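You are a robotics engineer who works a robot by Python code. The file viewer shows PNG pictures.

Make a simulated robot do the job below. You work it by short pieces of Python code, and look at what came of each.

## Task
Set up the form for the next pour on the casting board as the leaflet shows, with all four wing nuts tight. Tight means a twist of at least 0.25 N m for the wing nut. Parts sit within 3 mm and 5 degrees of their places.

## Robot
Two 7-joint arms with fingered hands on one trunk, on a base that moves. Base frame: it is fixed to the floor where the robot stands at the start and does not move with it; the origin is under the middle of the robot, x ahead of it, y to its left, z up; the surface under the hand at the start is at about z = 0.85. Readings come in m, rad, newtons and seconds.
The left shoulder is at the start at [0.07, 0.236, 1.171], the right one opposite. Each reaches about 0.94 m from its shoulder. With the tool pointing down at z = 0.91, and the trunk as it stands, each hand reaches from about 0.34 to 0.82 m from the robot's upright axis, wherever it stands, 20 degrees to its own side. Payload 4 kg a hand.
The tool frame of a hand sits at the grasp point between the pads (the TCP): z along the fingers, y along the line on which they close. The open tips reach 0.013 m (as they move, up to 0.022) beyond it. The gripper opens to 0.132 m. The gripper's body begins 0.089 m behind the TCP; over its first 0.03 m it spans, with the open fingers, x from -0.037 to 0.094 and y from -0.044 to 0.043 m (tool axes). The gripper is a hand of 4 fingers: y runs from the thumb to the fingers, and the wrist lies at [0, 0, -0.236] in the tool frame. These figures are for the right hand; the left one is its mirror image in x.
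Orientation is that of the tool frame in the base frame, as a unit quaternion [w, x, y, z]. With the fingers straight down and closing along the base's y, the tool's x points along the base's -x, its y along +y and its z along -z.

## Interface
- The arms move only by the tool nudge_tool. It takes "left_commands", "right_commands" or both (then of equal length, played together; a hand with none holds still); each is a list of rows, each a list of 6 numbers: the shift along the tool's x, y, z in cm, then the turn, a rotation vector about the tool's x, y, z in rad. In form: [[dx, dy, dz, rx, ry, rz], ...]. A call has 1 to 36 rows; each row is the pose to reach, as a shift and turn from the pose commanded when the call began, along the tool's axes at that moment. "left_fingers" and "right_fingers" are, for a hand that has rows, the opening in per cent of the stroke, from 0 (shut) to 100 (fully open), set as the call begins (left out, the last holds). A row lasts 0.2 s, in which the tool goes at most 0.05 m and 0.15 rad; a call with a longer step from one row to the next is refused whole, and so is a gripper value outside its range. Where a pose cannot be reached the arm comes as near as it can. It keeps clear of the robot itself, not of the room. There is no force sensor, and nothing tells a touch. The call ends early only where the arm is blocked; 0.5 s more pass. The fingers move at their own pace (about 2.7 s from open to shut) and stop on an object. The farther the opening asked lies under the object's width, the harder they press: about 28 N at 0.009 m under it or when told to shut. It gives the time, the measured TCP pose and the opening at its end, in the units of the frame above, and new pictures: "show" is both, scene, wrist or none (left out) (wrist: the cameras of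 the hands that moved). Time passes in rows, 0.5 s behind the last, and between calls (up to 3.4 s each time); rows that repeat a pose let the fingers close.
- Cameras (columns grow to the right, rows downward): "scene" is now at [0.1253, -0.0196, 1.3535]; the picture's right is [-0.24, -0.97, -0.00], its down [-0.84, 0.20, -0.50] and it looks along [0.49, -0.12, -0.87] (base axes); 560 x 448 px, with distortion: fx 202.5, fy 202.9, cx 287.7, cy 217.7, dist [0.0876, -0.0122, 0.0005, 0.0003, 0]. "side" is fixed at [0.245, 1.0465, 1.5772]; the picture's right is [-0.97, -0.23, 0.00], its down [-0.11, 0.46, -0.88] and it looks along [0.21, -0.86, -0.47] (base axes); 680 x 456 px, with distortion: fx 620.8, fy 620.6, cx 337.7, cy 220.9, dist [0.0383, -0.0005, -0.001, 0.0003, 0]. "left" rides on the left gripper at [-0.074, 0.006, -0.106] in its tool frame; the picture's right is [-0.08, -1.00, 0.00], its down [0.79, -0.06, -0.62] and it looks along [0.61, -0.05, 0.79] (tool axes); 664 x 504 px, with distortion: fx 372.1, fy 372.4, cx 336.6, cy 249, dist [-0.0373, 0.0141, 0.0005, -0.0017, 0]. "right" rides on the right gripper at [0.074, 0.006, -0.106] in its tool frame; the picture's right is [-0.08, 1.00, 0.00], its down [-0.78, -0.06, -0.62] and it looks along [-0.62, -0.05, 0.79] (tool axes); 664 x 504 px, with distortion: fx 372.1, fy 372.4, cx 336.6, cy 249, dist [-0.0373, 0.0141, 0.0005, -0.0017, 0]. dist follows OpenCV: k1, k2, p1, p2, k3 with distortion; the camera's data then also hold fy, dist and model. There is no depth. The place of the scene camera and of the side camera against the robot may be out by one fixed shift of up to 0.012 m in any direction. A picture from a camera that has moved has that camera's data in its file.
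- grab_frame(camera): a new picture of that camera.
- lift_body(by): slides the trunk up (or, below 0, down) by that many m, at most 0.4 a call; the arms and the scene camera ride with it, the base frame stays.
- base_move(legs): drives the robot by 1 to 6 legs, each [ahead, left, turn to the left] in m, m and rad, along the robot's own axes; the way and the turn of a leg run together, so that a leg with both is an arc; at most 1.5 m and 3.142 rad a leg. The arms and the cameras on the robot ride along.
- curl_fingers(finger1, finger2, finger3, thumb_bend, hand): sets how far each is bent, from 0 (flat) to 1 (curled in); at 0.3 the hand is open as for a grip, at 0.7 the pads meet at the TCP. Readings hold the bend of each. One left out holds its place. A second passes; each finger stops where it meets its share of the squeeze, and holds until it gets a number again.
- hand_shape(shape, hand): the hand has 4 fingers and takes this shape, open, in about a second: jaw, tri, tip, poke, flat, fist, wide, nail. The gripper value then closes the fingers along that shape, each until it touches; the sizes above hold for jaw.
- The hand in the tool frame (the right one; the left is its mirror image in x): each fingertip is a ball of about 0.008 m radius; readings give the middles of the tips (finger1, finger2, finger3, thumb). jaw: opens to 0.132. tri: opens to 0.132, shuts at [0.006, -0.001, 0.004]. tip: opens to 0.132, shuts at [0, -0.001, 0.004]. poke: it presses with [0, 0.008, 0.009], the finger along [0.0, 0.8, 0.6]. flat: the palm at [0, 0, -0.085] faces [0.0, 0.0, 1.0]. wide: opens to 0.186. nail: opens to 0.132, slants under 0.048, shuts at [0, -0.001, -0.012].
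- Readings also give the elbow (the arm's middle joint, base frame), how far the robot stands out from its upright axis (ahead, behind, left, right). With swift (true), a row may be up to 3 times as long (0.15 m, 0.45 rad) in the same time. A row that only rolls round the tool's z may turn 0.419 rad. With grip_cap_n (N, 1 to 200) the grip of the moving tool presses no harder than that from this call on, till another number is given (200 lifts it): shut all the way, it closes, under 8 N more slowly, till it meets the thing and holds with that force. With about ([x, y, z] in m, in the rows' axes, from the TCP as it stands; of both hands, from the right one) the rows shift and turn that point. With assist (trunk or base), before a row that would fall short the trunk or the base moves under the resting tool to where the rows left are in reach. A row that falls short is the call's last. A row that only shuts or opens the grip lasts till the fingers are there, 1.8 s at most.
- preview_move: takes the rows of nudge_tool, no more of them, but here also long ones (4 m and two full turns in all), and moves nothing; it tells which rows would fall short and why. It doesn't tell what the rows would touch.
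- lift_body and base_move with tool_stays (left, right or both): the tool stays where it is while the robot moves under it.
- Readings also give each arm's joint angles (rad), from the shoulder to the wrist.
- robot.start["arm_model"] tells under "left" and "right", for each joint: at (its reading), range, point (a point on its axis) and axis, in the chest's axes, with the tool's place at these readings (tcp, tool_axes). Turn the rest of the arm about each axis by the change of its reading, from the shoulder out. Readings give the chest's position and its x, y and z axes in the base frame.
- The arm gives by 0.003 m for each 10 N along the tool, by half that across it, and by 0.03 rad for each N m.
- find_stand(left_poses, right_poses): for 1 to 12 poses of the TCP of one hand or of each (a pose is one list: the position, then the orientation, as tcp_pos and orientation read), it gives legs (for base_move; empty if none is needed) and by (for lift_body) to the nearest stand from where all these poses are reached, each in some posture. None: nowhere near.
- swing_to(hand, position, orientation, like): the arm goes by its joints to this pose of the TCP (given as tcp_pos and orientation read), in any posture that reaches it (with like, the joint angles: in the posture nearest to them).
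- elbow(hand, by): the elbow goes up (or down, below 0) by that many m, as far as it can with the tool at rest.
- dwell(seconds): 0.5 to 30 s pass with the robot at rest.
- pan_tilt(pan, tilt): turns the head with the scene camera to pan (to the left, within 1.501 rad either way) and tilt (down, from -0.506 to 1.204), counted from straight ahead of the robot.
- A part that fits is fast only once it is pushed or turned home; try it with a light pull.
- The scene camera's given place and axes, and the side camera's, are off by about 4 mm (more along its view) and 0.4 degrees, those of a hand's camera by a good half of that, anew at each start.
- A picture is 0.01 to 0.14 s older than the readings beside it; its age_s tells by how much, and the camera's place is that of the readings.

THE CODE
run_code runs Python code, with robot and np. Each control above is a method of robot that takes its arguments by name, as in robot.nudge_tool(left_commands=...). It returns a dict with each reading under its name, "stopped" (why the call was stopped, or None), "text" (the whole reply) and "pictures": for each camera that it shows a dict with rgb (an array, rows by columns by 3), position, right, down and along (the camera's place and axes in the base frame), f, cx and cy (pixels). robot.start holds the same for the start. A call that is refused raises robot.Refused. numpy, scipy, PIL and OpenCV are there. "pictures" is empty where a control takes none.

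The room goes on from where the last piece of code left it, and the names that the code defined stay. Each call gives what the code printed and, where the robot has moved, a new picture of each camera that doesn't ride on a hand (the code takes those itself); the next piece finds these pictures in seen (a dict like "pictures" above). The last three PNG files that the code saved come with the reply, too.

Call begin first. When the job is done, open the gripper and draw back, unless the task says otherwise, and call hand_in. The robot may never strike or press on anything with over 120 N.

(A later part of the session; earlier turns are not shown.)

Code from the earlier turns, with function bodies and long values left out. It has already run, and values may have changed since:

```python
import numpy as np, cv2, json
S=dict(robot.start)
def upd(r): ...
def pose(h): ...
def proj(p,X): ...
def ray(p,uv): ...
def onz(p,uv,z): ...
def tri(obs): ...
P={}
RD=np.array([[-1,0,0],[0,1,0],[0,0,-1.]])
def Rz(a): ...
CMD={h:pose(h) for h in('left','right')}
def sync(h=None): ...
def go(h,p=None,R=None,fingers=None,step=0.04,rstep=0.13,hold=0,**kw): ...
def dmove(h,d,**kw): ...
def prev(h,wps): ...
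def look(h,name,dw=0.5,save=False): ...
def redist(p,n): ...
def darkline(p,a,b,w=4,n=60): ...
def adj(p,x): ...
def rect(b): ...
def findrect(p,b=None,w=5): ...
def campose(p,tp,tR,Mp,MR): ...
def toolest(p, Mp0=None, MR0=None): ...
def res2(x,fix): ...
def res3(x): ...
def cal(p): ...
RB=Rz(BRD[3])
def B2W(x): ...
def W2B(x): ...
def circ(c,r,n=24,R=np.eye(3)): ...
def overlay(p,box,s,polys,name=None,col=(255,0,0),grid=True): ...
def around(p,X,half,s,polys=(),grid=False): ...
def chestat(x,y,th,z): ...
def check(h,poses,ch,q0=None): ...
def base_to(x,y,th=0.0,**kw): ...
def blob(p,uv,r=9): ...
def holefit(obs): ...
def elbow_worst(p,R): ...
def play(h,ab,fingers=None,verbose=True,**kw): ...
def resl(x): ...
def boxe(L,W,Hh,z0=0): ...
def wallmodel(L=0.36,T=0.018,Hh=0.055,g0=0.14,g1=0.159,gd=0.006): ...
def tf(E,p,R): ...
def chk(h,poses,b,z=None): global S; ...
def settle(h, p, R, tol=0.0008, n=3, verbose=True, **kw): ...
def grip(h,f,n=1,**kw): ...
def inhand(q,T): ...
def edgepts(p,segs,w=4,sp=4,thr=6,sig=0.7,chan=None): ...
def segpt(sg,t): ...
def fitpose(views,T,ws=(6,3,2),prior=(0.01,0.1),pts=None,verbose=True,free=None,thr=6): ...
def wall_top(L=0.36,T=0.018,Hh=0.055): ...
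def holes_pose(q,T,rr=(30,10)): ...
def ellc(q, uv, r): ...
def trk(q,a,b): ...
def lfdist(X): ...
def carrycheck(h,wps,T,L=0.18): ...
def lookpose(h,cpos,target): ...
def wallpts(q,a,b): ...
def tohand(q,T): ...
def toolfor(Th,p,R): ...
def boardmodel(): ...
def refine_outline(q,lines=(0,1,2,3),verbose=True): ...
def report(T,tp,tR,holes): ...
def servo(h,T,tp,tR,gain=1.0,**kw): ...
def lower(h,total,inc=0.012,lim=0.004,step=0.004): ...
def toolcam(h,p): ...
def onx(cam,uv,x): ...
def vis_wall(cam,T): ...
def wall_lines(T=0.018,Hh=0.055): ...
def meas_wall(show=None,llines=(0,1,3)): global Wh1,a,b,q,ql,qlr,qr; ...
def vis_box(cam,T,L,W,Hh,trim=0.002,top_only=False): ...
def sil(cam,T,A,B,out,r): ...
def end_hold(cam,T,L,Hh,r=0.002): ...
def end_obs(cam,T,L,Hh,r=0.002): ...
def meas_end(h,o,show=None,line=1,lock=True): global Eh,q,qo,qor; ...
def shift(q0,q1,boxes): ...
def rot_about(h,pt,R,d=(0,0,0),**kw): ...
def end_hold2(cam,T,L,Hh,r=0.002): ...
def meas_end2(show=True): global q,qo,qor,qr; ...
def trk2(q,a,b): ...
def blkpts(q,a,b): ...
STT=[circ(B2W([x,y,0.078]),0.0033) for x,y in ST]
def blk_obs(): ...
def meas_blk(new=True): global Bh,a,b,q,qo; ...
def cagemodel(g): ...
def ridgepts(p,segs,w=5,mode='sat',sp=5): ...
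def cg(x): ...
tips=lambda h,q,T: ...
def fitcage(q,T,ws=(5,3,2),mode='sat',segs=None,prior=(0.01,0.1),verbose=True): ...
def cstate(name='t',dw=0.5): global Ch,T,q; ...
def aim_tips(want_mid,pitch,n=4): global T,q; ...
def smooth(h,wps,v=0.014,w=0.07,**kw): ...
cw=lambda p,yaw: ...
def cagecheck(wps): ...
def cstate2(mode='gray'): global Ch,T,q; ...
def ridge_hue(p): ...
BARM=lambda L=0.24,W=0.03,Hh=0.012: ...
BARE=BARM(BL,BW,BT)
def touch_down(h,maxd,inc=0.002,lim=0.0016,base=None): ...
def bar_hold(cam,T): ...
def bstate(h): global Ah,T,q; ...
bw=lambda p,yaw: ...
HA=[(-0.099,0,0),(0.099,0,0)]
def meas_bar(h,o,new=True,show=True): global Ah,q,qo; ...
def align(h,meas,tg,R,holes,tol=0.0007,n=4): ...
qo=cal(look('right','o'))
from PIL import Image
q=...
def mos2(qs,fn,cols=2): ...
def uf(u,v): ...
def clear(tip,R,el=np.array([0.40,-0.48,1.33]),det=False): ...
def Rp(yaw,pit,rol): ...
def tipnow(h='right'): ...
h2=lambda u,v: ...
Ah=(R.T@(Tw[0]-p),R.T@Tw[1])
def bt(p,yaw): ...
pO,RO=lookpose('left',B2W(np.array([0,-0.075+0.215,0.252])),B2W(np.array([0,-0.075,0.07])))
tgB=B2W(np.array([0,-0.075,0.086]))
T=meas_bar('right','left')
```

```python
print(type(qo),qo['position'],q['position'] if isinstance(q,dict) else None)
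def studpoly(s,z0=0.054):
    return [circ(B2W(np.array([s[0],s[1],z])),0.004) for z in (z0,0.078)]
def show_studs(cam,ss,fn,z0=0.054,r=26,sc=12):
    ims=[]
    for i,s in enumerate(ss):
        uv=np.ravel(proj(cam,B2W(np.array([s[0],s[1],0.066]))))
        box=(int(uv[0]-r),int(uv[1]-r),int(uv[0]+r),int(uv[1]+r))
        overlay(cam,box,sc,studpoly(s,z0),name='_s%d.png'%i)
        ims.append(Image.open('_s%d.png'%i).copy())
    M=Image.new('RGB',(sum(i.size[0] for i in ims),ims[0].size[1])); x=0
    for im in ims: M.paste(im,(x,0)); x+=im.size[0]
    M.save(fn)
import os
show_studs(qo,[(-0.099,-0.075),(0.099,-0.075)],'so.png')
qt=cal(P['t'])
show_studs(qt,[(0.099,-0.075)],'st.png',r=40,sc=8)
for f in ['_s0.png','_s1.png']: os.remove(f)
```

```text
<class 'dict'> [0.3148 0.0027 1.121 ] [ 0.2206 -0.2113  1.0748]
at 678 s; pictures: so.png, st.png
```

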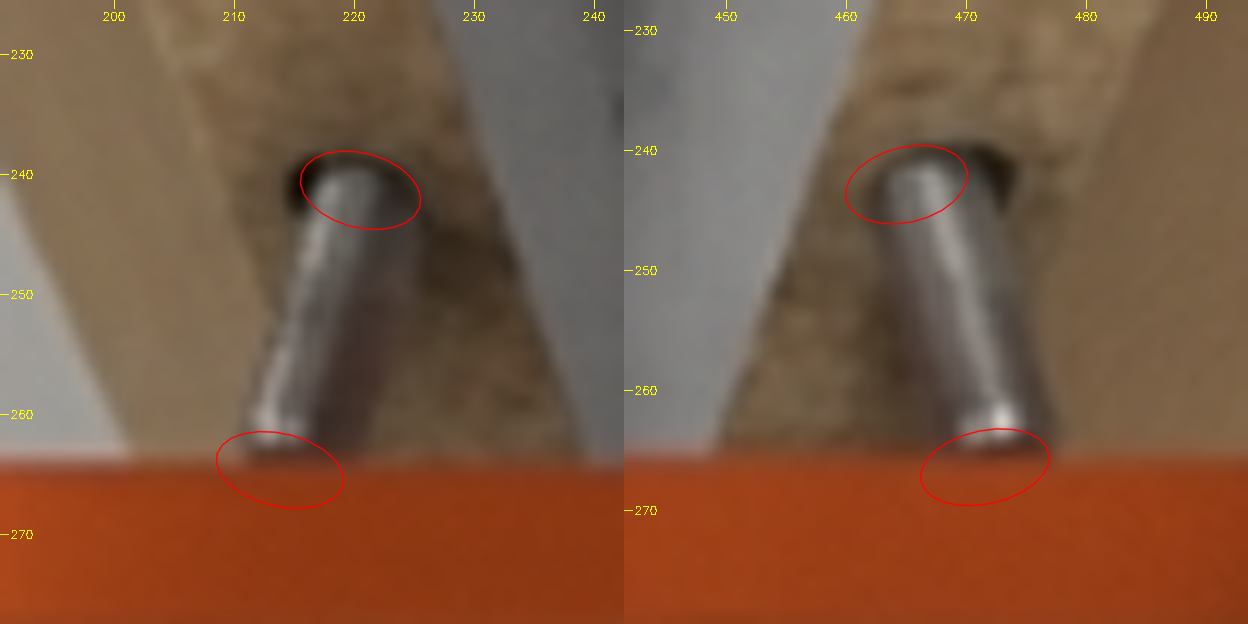

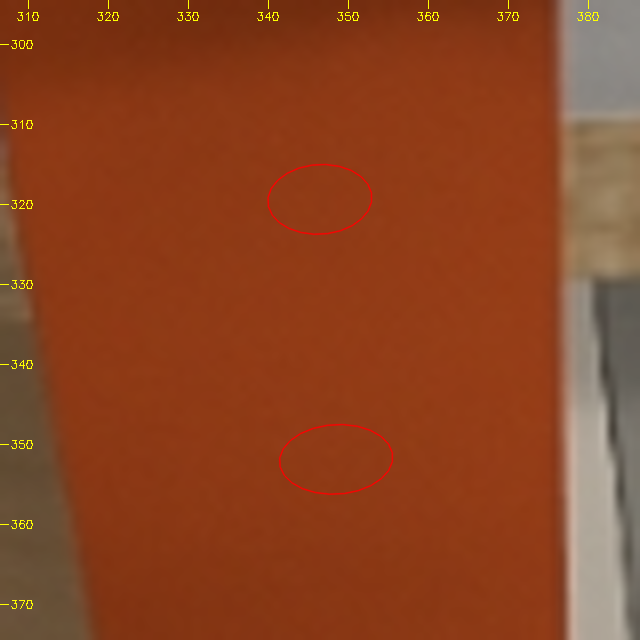

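```python
off=np.array([0.001,0.0003,0])
tg=B2W(np.array([0,-0.075,0.082]))+off
d=tg-T[0]; print(d)
dmove('right',d,step=0.003,verbose=False)
T=meas_bar('right','left'); report(T,tg,RB,HA)
```

```text
[ 0.0017  0.0003 -0.0059]
fit n 280 med 0.31 d [-1.3  0.7  1.3] [ 3.87  0.1  -0.01] sd [0.22 0.06 0.06] [0.32 0.04 0.02]
  (array([ 0.1, -1.1,  0.5]), array([ 0.32,  0.02, -0.13]))
 centre err (board axes) mm [ 0.16 -0.24 -0.29] rot [ 4.21  0.06 -0.08]  holes [[0.16, -0.1, -0.18], [0.16, -0.38, -0.4]]
at 680 s; pictures: scene, side, a.png
```

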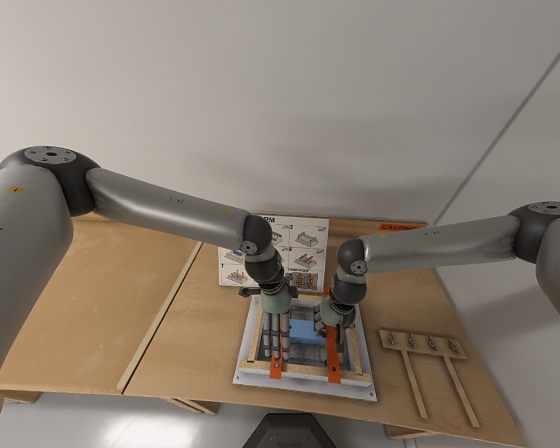

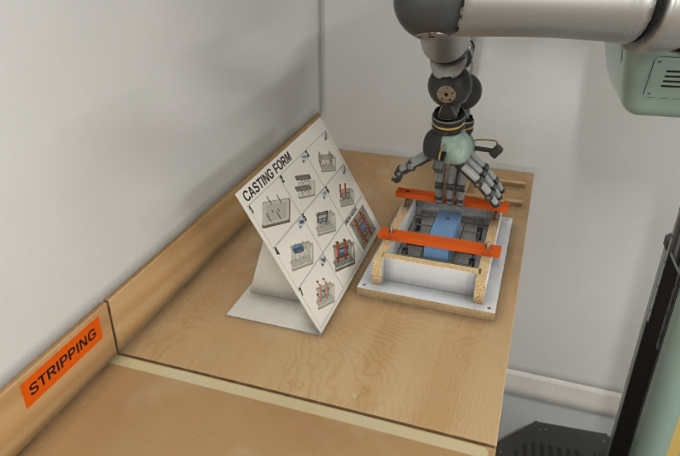

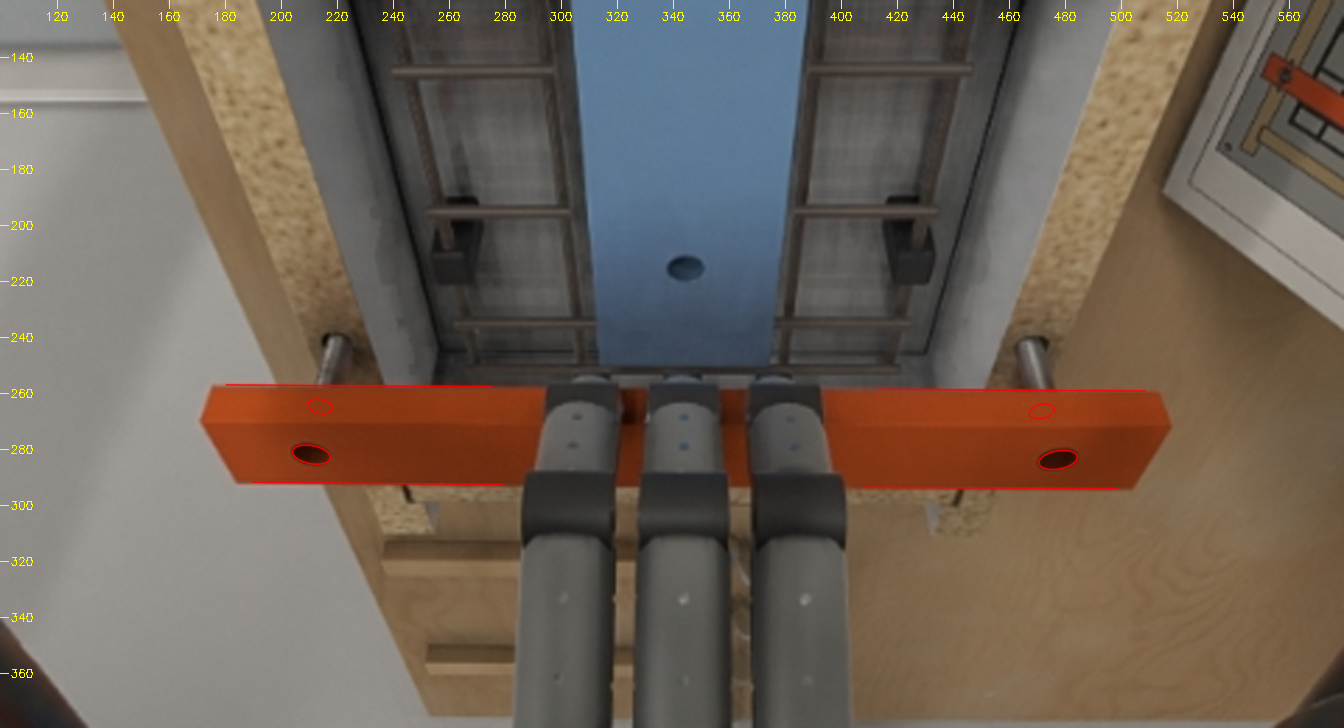

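```python
e0=pose('right')[0]-CMD['right'][0]
for i in range(4):
    dmove('right',[0,0,-0.003],step=0.003,verbose=False)
    e=pose('right')[0]-CMD['right'][0]-e0; print(i,np.round(pose('right')[0],4),np.round(e*1000,1))
    if e[2]>0.002: break
T=meas_bar('right','left'); report(T,B2W(np.array([0,-0.075,0.054]))+off,RB,HA)
```

```text
0 [ 0.2943 -0.2218  0.962 ] [-0.8  0.3  0.4]
1 [ 0.2944 -0.2212  0.9586] [-0.7  0.9  0. ]
2 [ 0.296  -0.2221  0.9569] [0.9 0.  1.3]
3 [ 0.2944 -0.2207  0.9535] [-0.7  1.4  0.9]
fit n 279 med 0.23 d [-2.   0.6  1.1] [ 3.55  0.28 -0.03] sd [0.22 0.05 0.06] [0.32 0.04 0.02]
  (array([-0.6,  0.1,  1.5]), array([ 0.32,  0.02, -0.13]))
 centre err (board axes) mm [-0.72  0.5  17.21] rot [ 3.85  0.22 -0.25]  holes [[-0.72, 0.93, 17.61], [-0.72, 0.07, 16.82]]
at 684 s; pictures: scene, side, a.png
```

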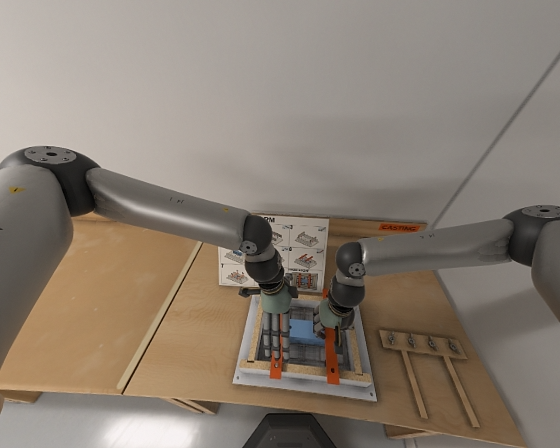

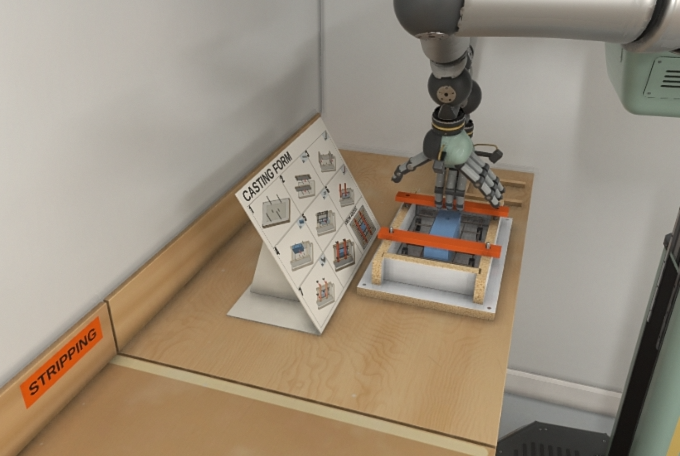

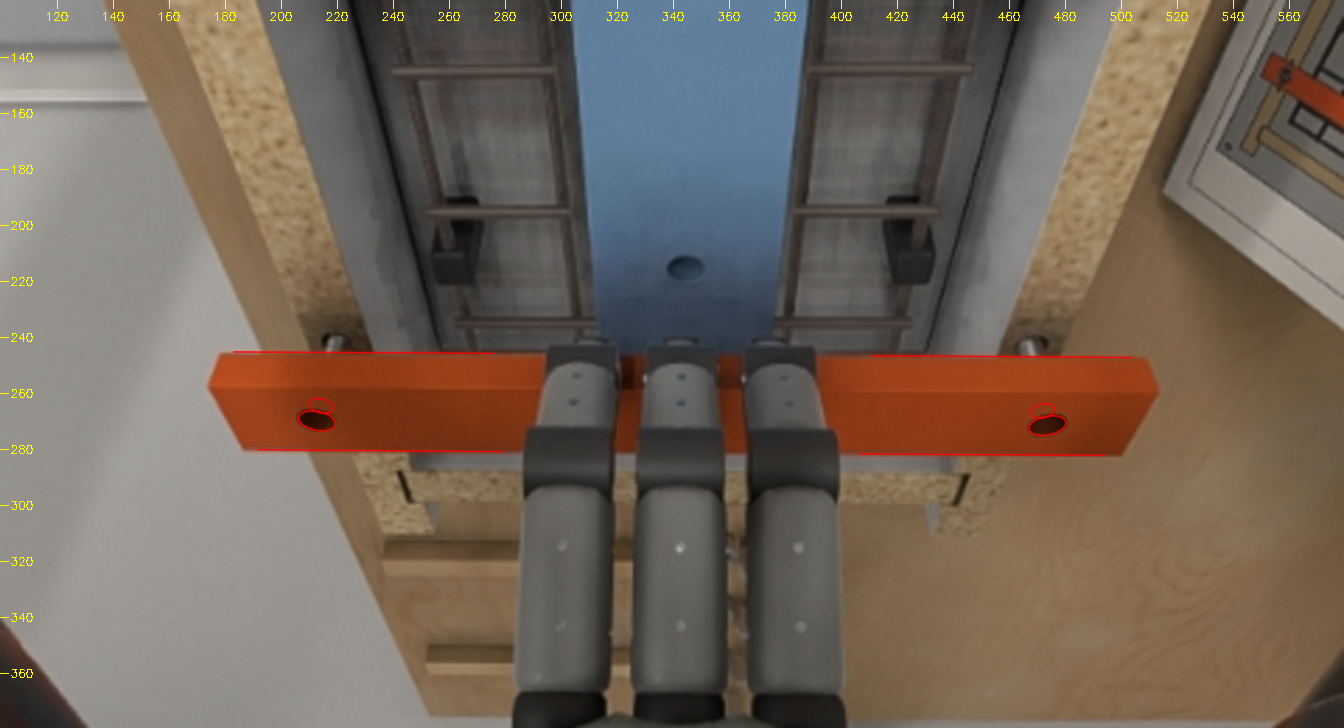

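```python
for i in range(7):
    dmove('right',[0.0002 if i<3 else 0,0,-0.003],step=0.003,verbose=False)
    e=pose('right')[0]-CMD['right'][0]-e0; print(i,np.round(pose('right')[0],4),np.round(e*1000,1))
    if e[2]>0.0028: break
T=meas_bar('right','left'); report(T,B2W(np.array([0,-0.075,0.054]))+off,RB,HA)
```

```text
0 [ 0.2951 -0.2212  0.9501] [-0.2  0.9  0.5]
1 [ 0.2954 -0.2216  0.948 ] [-0.1  0.5  1.4]
2 [ 0.2956 -0.2224  0.9446] [-0.1 -0.3  1. ]
3 [ 0.2963 -0.2227  0.9428] [ 0.6 -0.6  2.2]
4 [ 0.2961 -0.2212  0.937 ] [ 0.4  0.9 -0.6]
5 [ 0.2963 -0.2222  0.9383] [ 0.6 -0.1  3.7]
fit n 265 med 0.13 d [-1.5  0.6  1.2] [2.2  0.1  0.04] sd [0.32 0.06 0.06] [0.33 0.04 0.02]
  (array([ 0.8, -1.2,  4.2]), array([ 0.31, -0.1 , -0.13]))
 centre err (board axes) mm [ 0.89 -0.9   1.68] rot [2.57 0.11 0.  ]  holes [[0.89, -0.9, 1.88], [0.89, -0.89, 1.48]]
at 689 s; pictures: scene, side, a.png
```

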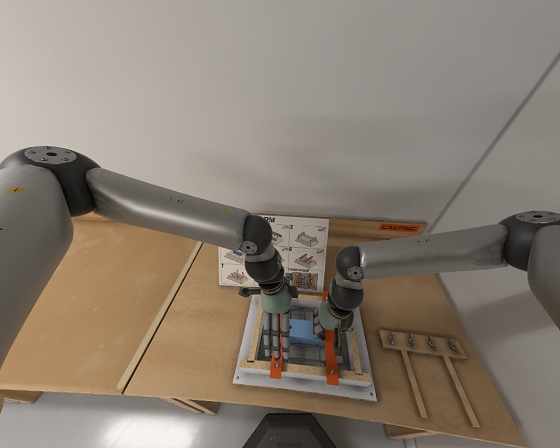

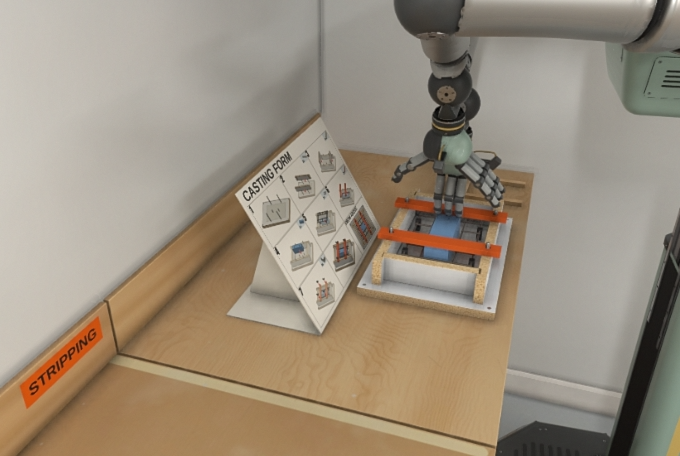

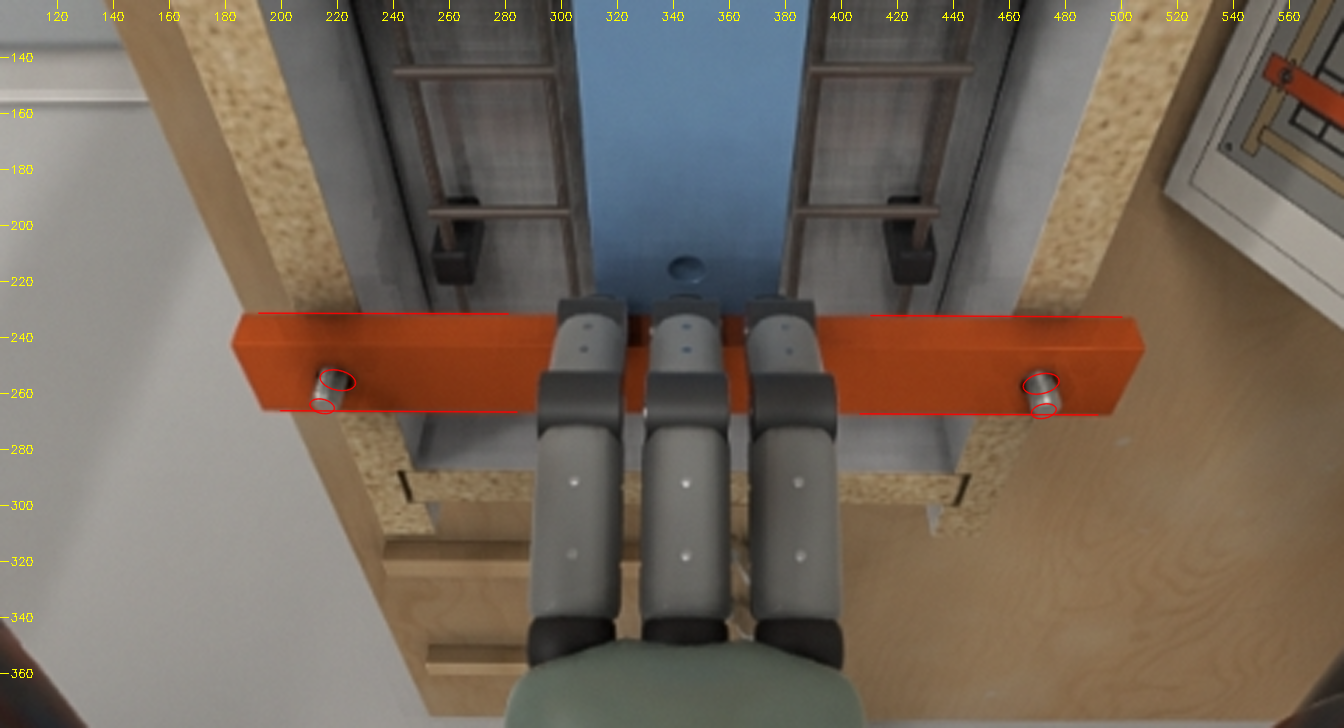

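```python
dmove('right',[0,0,0.003],verbose=False)
grip('right',31,n=2)
dmove('right',[0,0,0.02],step=0.005,verbose=False)
dmove('right',[0,-0.06,0.07],verbose=False)
qo=look('left','n7')
Tb=(B2W(np.array([0,-0.075,0.054]))+off,RB)
overlay(qo,(100,120,580,380),2.8,tf(BARE,*Tb)+STT,name='a.png')
```

```text
grip None 0.0404 [0.58, 0.58, 0.58, 0.58] [[23.4, 27.4, 5.3], [-0.5, 27.9, 5.2], [-23.5, 28.9, 4.9], [0.0, -29.9, 4.0]] (array([-0.7, -2.6,  0.7]), array([ 0.32,  0.02, -0.13]))
at 694 s; pictures: scene, side, a.png
```

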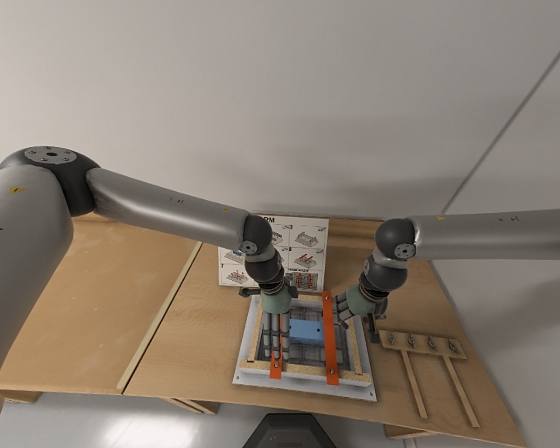

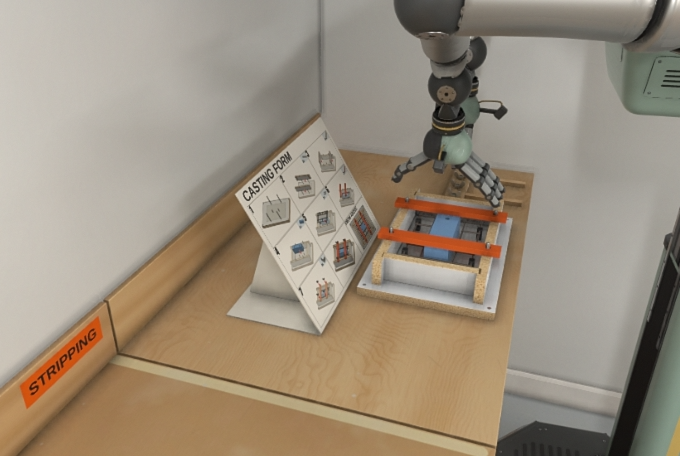

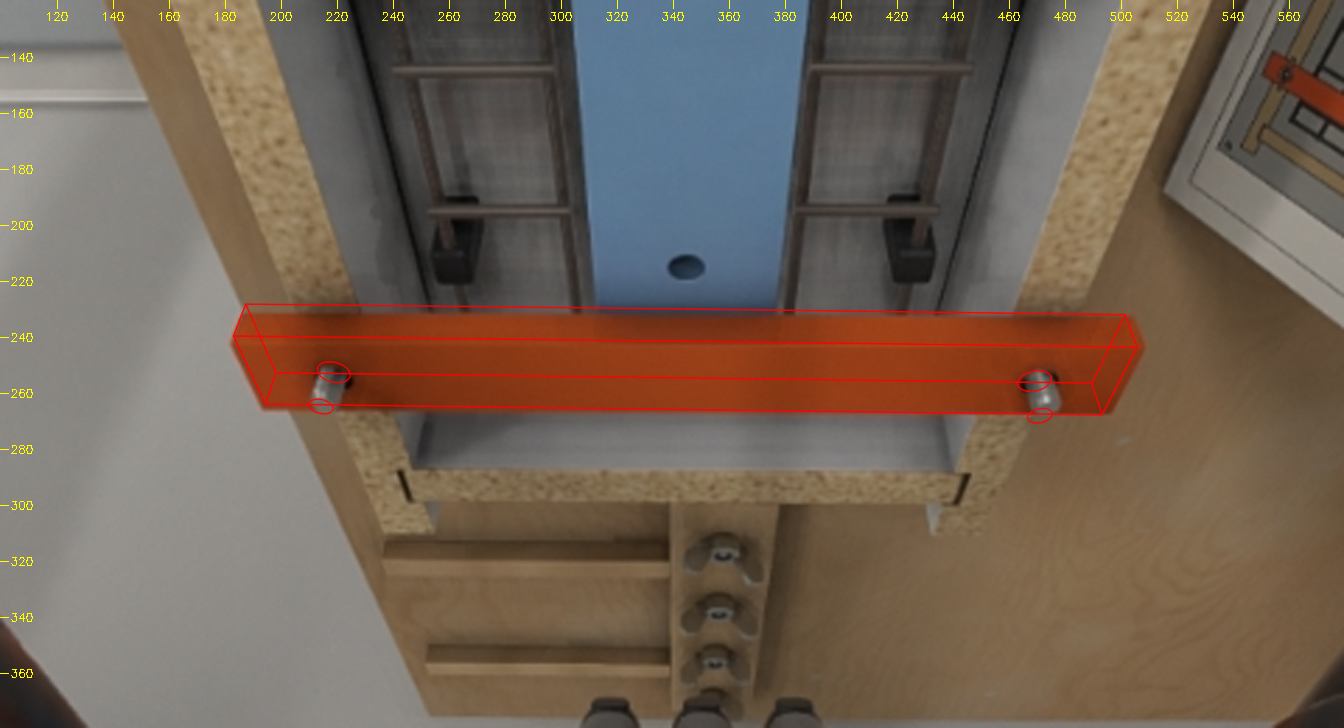

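```python
go('left',np.array([0.30,0.10,1.08]),Rz(90)@RD)
upd(robot.hand_shape(shape='jaw',hand='left'))
NUT=[np.array([0.301,-0.439,0.88]),np.array([0.296,-0.498,0.88]),np.array([0.291,-0.557,0.88]),np.array([0.286,-0.617,0.88])]
for b in [(-0.085,-0.10,0),(-0.085,-0.03,0),(-0.085,0.04,0),(-0.085,0.10,0),(-0.15,0.04,0)]:
    chk('right',[(n,Rz(-5)@RD) for n in NUT]+[(B2W(np.array([-0.099,-0.075,0.09])),Rz(-5)@RD),(B2W(np.array([-0.099,0.075,0.09])),Rz(-5)@RD),(B2W(np.array([0.099,0.075,0.09])),Rz(-5)@RD)],b)
print(S['right_elbow'],pose('right')[0])
```

```text
left at [0.296, 0.1023, 1.0807] err [-4.   2.3  0.7] [0.16 0.16 0.  ] w 0.1859 t 696.1
(-0.085, -0.1, 0) [(0.41, 1.8, 0.7), (0.47, 1.8, 0.6), (0.51, 1.7, 0.4), (0.55, 1.6, 0.3), (0.23, 2.3, 1.9), (0.25, 2.0, 2.0), (0.25, 1.4, 1.4)] [-0.62, -0.64, -0.65, -0.65, -0.51, -0.36, -0.35]
(-0.085, -0.03, 0) [(0.47, 1.8, 0.5), (0.51, 1.7, 0.4), (0.55, 1.6, 0.3), (0.57, 1.4, 0.1), (0.17, 2.3, 1.6), (0.26, 2.1, 2.0), (0.27, 1.6, 1.4)] [-0.57, -0.58, -0.58, -0.58, -0.51, -0.36, -0.34]
(-0.085, 0.04, 0) [(0.51, 1.6, 0.4), (0.54, 1.5, 0.2), (0.56, 1.4, 0.1), (0.56, 1.1, -0.1), (0.16, 2.4, 1.3), (0.25, 2.2, 1.9), (0.27, 1.7, 1.3)] [-0.51, -0.51, -0.51, -0.51, -0.49, -0.36, -0.33]
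(-0.085, 0.1, 0) [(0.54, 1.5, 0.2), (0.55, 1.3, 0.1), (0.55, 1.1, -0.1), (0.53, 0.8, -0.3), (0.19, 2.3, 1.0), (0.21, 2.3, 1.7), (0.27, 1.7, 1.2)] [-0.45, -0.45, -0.44, -0.39, -0.45, -0.36, -0.32]
(-0.15, 0.04, 0) [(0.44, 1.4, 0.3), (0.46, 1.3, 0.2), (0.47, 1.1, 0.0), (0.47, 0.8, -0.1), (0.25, 2.2, 1.2), (0.26, 2.1, 1.7), (0.26, 1.4, 1.1)] [-0.48, -0.49, -0.48, -0.46, -0.47, -0.36, -0.3]
[0.2592, -0.5552, 1.4346] [ 0.2944 -0.2815  1.0293]
at 697 s; pictures: scene, side
```

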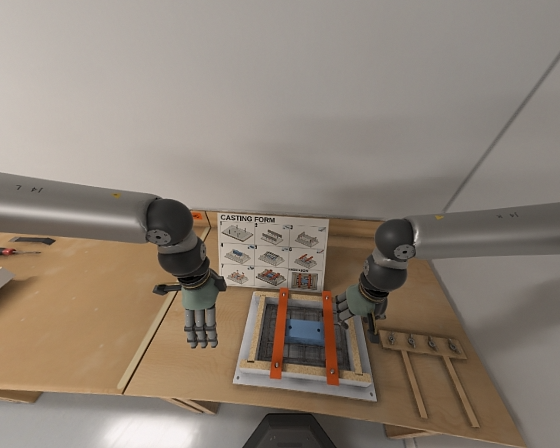

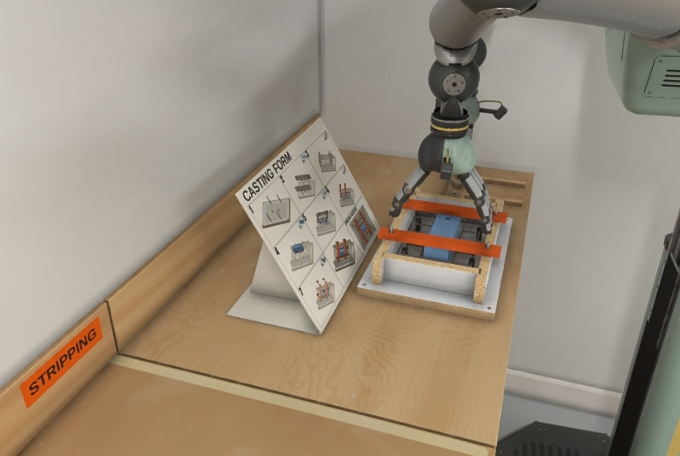

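```python
base_to(-0.115,0.0); sync()
go('right',np.array([0.30,-0.36,1.0]),Rz(-5)@RD,fingers=75,grip_cap_n=14)
go('right',np.array([0.29,-0.455,0.94]),Rz(-5)@RD)
u1=look('right','u1',dw=0.7); print(S['right_elbow'])
go('right',np.array([0.30,-0.46,0.925]),Rz(85)@RD,rstep=0.14)
u2=look('right','u2',dw=0.7); print(S['right_elbow'])
Image.fromarray(u1['rgb']).resize((1328,1008),Image.LANCZOS).save('u1.png')
Image.fromarray(u2['rgb']).resize((1328,1008),Image.LANCZOS).save('u2.png')
```

```text
base None [-0.1174, -0.0009, -0.003] [0.2628, -0.1807, 1.0297] [0.2632, 0.2028, 1.0794]
right at [0.2997, -0.3613, 0.9992] err [-0.3 -1.3 -0.8] [ 0.22 -0.12  0.19] w 0.0984 t 701.3
right at [0.2885, -0.4535, 0.94] err [-1.5  1.5  0. ] [ 0.23 -0.01  0.19] w 0.0984 t 702.7
[0.0734, -0.5664, 1.4054]
right at [0.3008, -0.4588, 0.9245] err [ 0.8  1.2 -0.5] [0.42 0.23 0.06] w 0.0984 t 706.2
[0.0886, -0.5553, 1.407]
at 707 s; pictures: scene, side, u1.png, u2.png
```

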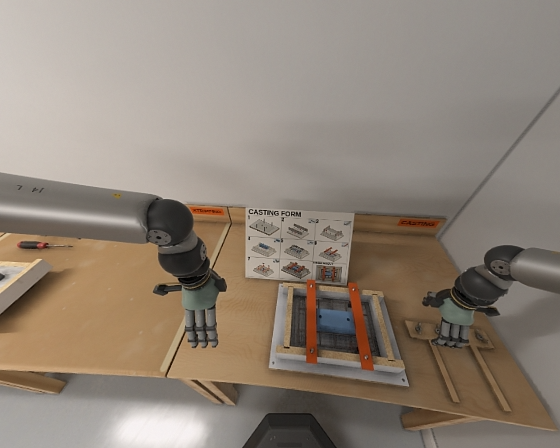

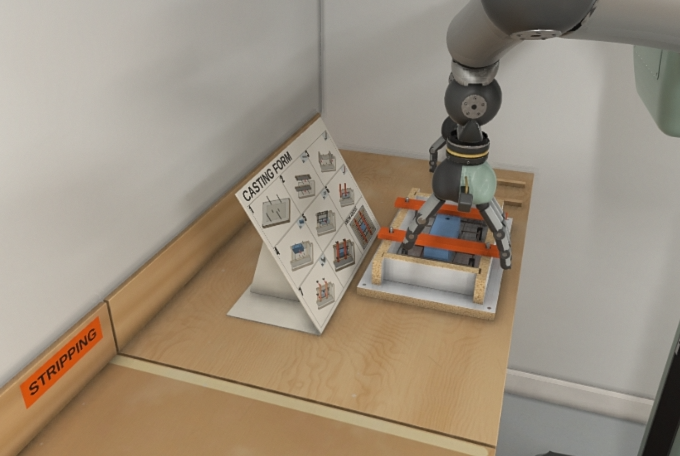

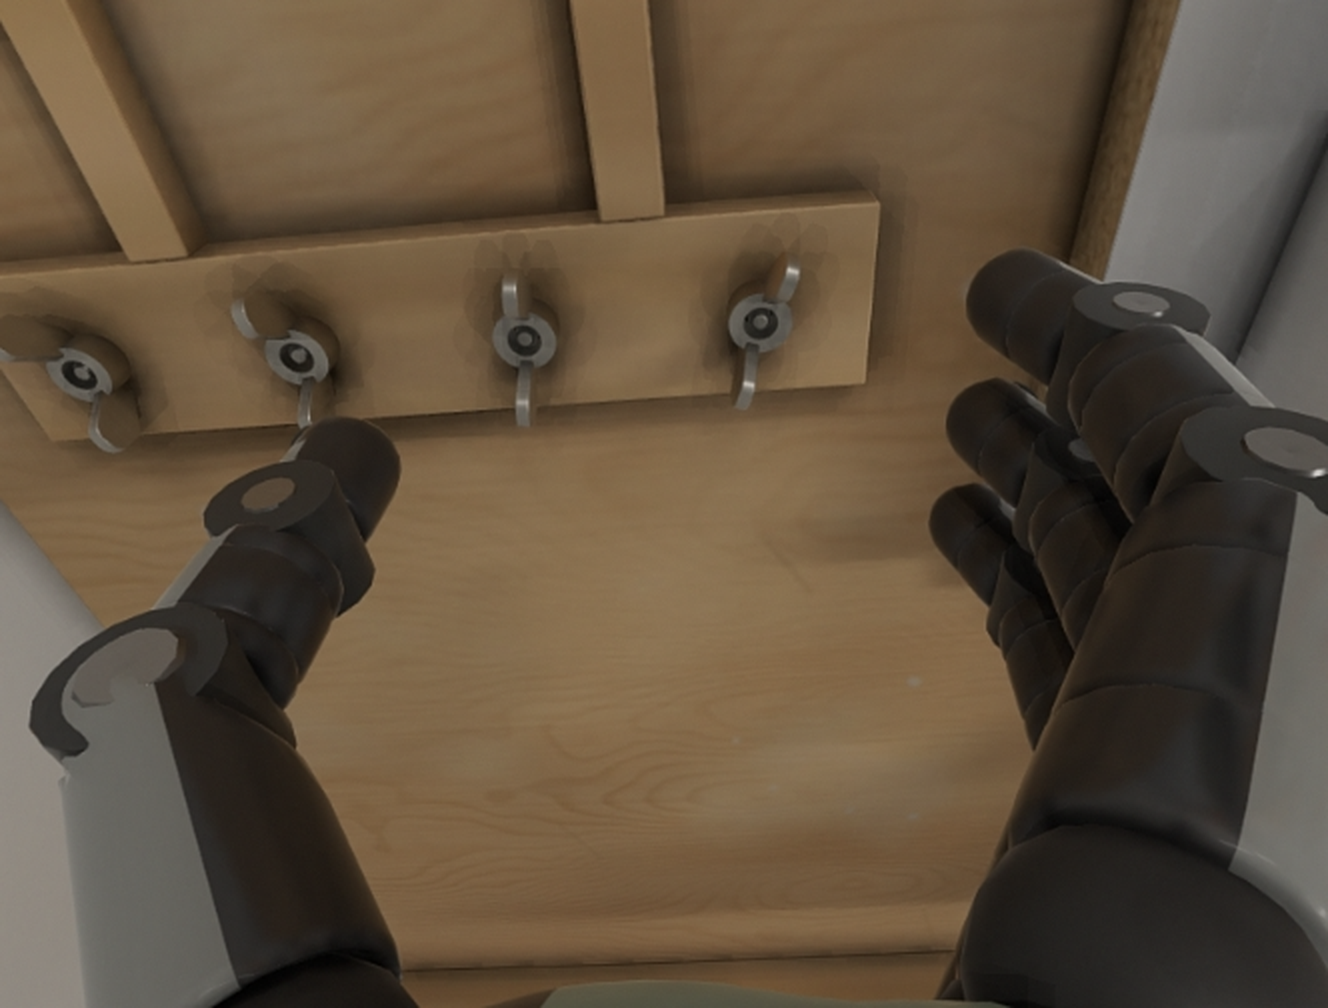

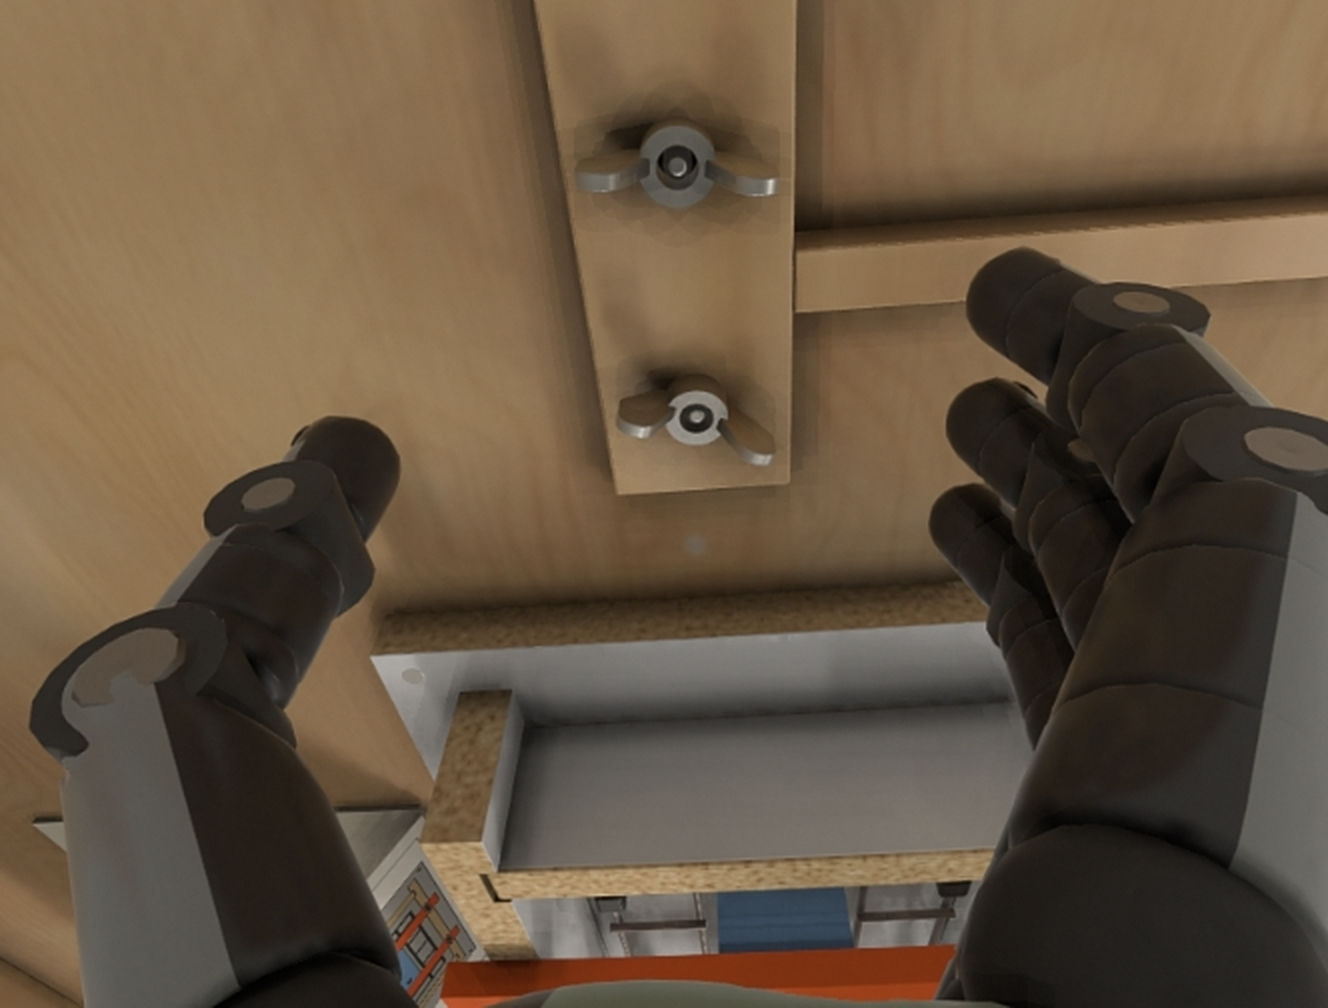

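```python
d=np.array([0,np.cos(np.radians(27)),-np.sin(np.radians(27))])
tgt=np.array([0.301,-0.445,0.89])
p3,R3=lookpose('right',tgt-0.175*Rz(-5)@d,tgt); print(p3,R3.round(2), elbow_worst(p3,R3))
go('right',p3,R3)
u3=look('right','u3',dw=0.7); print(S['right_elbow'])
def zoom(cam,X,r,sc,fn,polys=[]):
    uv=np.ravel(proj(cam,X)); box=(int(uv[0]-r),int(uv[1]-r*0.8),int(uv[0]+r),int(uv[1]+r*0.8))
    overlay(cam,box,sc,polys,name=fn)
for k,c in [('z1.png',u1),('z2.png',u2),('z3.png',u3)]: zoom(c,NUT[0],56,10,k)
```

```text
[ 0.2959 -0.4897  0.9066] [[-0.01 -1.    0.  ]
 [-0.91  0.01  0.42]
 [-0.42  0.   -0.91]] -0.5439418168161377
right at [0.2971, -0.487, 0.9057] err [ 1.2  2.7 -0.9] [ 0.4  -0.17  0.13] w 0.0984 t 708.1
[0.074, -0.5609, 1.3905]
at 709 s; pictures: scene, side, z1.png, z2.png, z3.png
```

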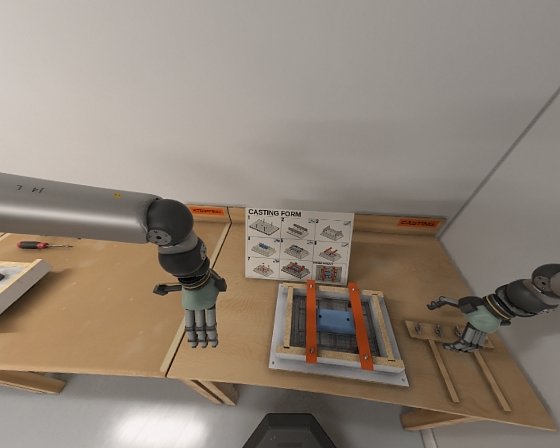

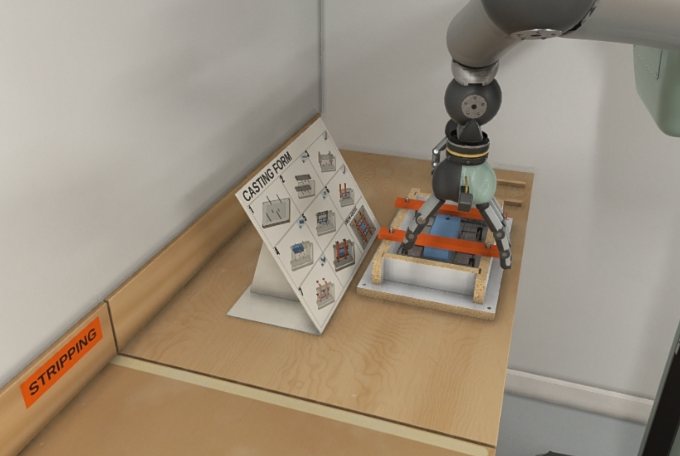

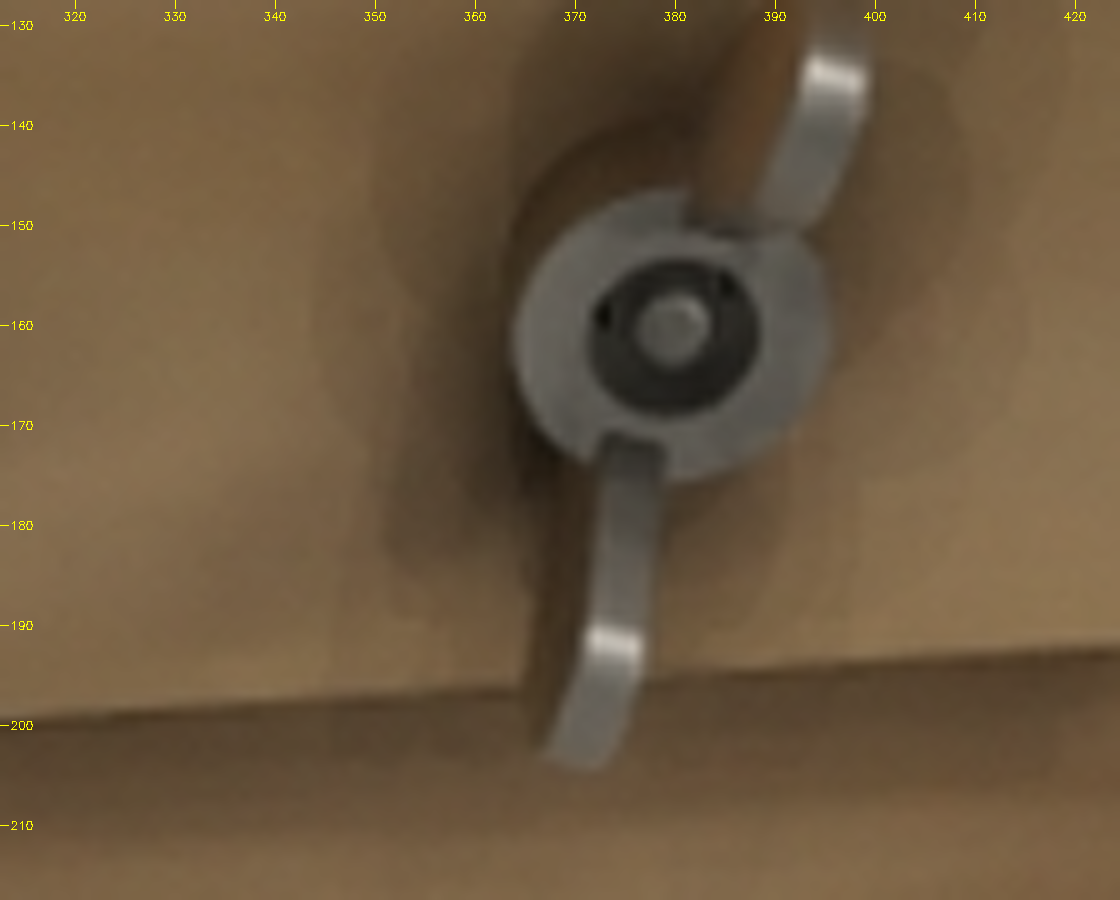

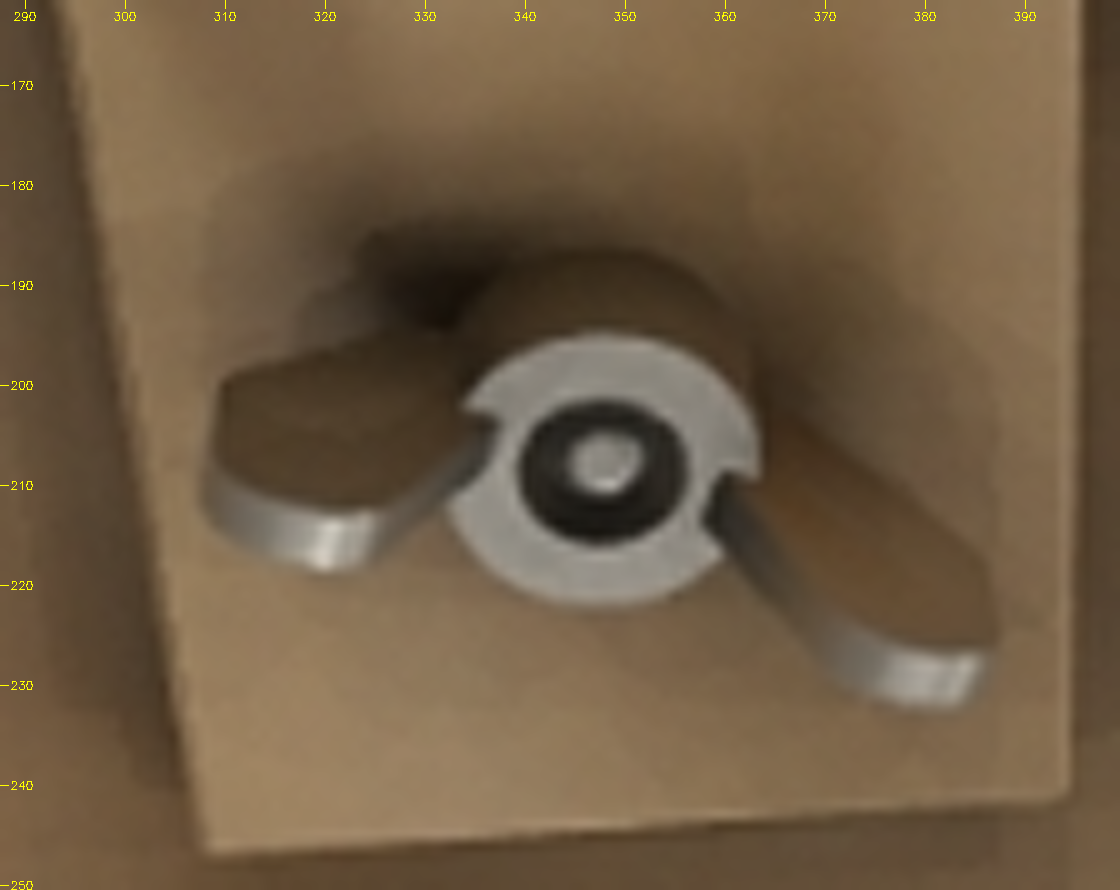

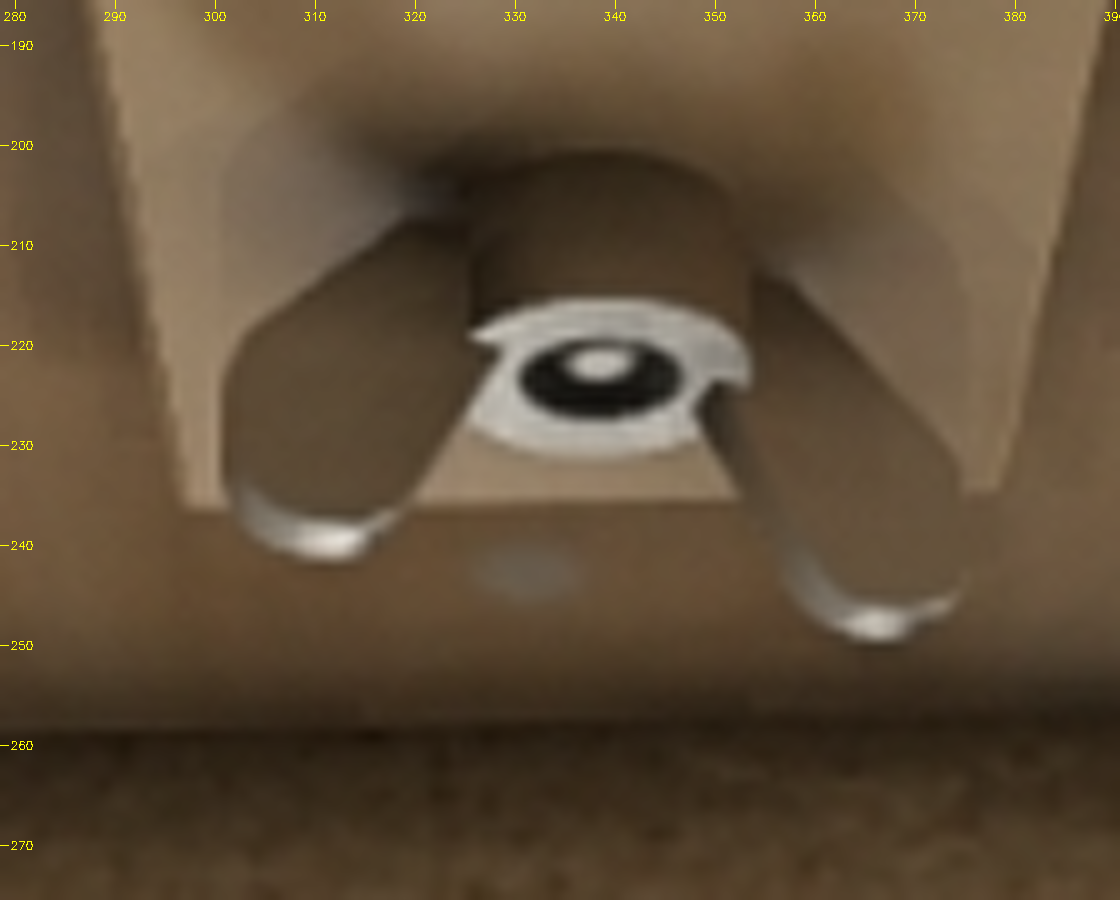

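```python
r=tri([(u1,(379.8,161.1)),(u2,(347.8,208.5)),(u3,(338.6,223.3))]); print(r)
c1=np.array(r[0] if isinstance(r,tuple) else r)
# rack corners
print(tri([(u1,h2(879,203)),(u2,(394.5,241)),(u3,(378.5,234.5))]))
print(tri([(u1,h2(865,382)),(u2,(308.2,247)),(u3,(297,236.3))]))
zt=c1[2]
for cam,pts in [(u2,[(331.8,208.5),(363.6,208.5),(339.3,208.5),(356.3,208.5),(336.5,205.3),(358.3,211.5),(344.3,207.7),(351.8,207.7)]),(u1,[(385.2,150.7),(376,171.3)])]:
    print(np.round((np.vstack([onz(cam,p,zt) for p in pts])-c1)*1000,1))
```

```text
(array([ 0.2998, -0.4328,  0.8715]), [[0.6, 1.0], [0.8, -0.5], [0.1, -0.3]])
(array([ 0.2775, -0.401 ,  0.8622]), [[0.4, 0.7], [0.4, -0.2], [0.1, -0.2]])
(array([ 0.3269, -0.4048,  0.8621]), [[0.3, 0.6], [0.6, -0.3], [-0.1, -0.2]])
[[ 8.4 -1.1  0. ]
 [-7.4  1.5  0. ]
 [ 4.7 -0.5  0. ]
 [-3.8  0.9  0. ]
 [ 5.7 -2.6  0. ]
 [-4.6  2.9  0. ]
 [ 2.1 -0.5  0. ]
 [-1.6  0.1  0. ]]
[[-5.7  3.   0. ]
 [ 4.7 -2.7  0. ]]
at 709 s; pictures: none, as the robot has not moved
```

```python
def onplane(cam,uv,p0,n):
    d=np.ravel(ray(cam,uv)); o=np.array(cam['position'])
    if d.size>3: d=d[-3:]
    return o+d*((p0-o)@n)/(d@n)
print(ray(u3,(300,200)))
Rn=Rz(-28)
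p0=c1+Rn@np.array([0,-0.0015,0])
for pts in [[(319,207.5),(311,213),(303,219),(301,224),(301,231),(304,235.5),(311,238),(317,237),(320,235),(324,228.5),(328,221)],[(357,213),(374,231),(375.3,238),(374.5,244),(367,246.5),(361,242),(351,224)]]:
    print(np.round((np.vstack([onplane(u3,p,p0,Rn[:,1]) for p in pts])-c1)@Rn*1000,1))
# boss bottom
v=np.array(u3['position'])-c1; v[2]=0; v/=np.linalg.norm(v)
print(onplane(u3,(338.5,200.8),c1+0.008*v,v),onplane(u3,(338.5,215.3),c1+0.008*v,v))
```

```text
[[ 0.1436  0.8134 -0.5637]]
[[11.5 -1.5 -6. ]
 [15.9 -1.5 -1.6]
 [20.1 -1.5  2.8]
 [21.1 -1.5  5.9]
 [21.  -1.5  9.8]
 [19.4 -1.5 12. ]
 [15.8 -1.5 12.7]
 [12.7 -1.5 11.5]
 [11.1 -1.5 10.1]
 [ 8.9 -1.5  5.9]
 [ 6.7 -1.5  1.1]]
[[-10.4  -1.5  -7.6]
 [-20.   -1.5   1.5]
 [-20.5  -1.5   5.7]
 [-19.6  -1.5   9.5]
 [-15.   -1.5  11.8]
 [-11.7  -1.5   9.8]
 [ -6.4  -1.5   0.1]]
[ 0.2991 -0.4408  0.863 ] [ 0.2994 -0.4408  0.8718]
at 709 s; pictures: none, as the robot has not moved
```

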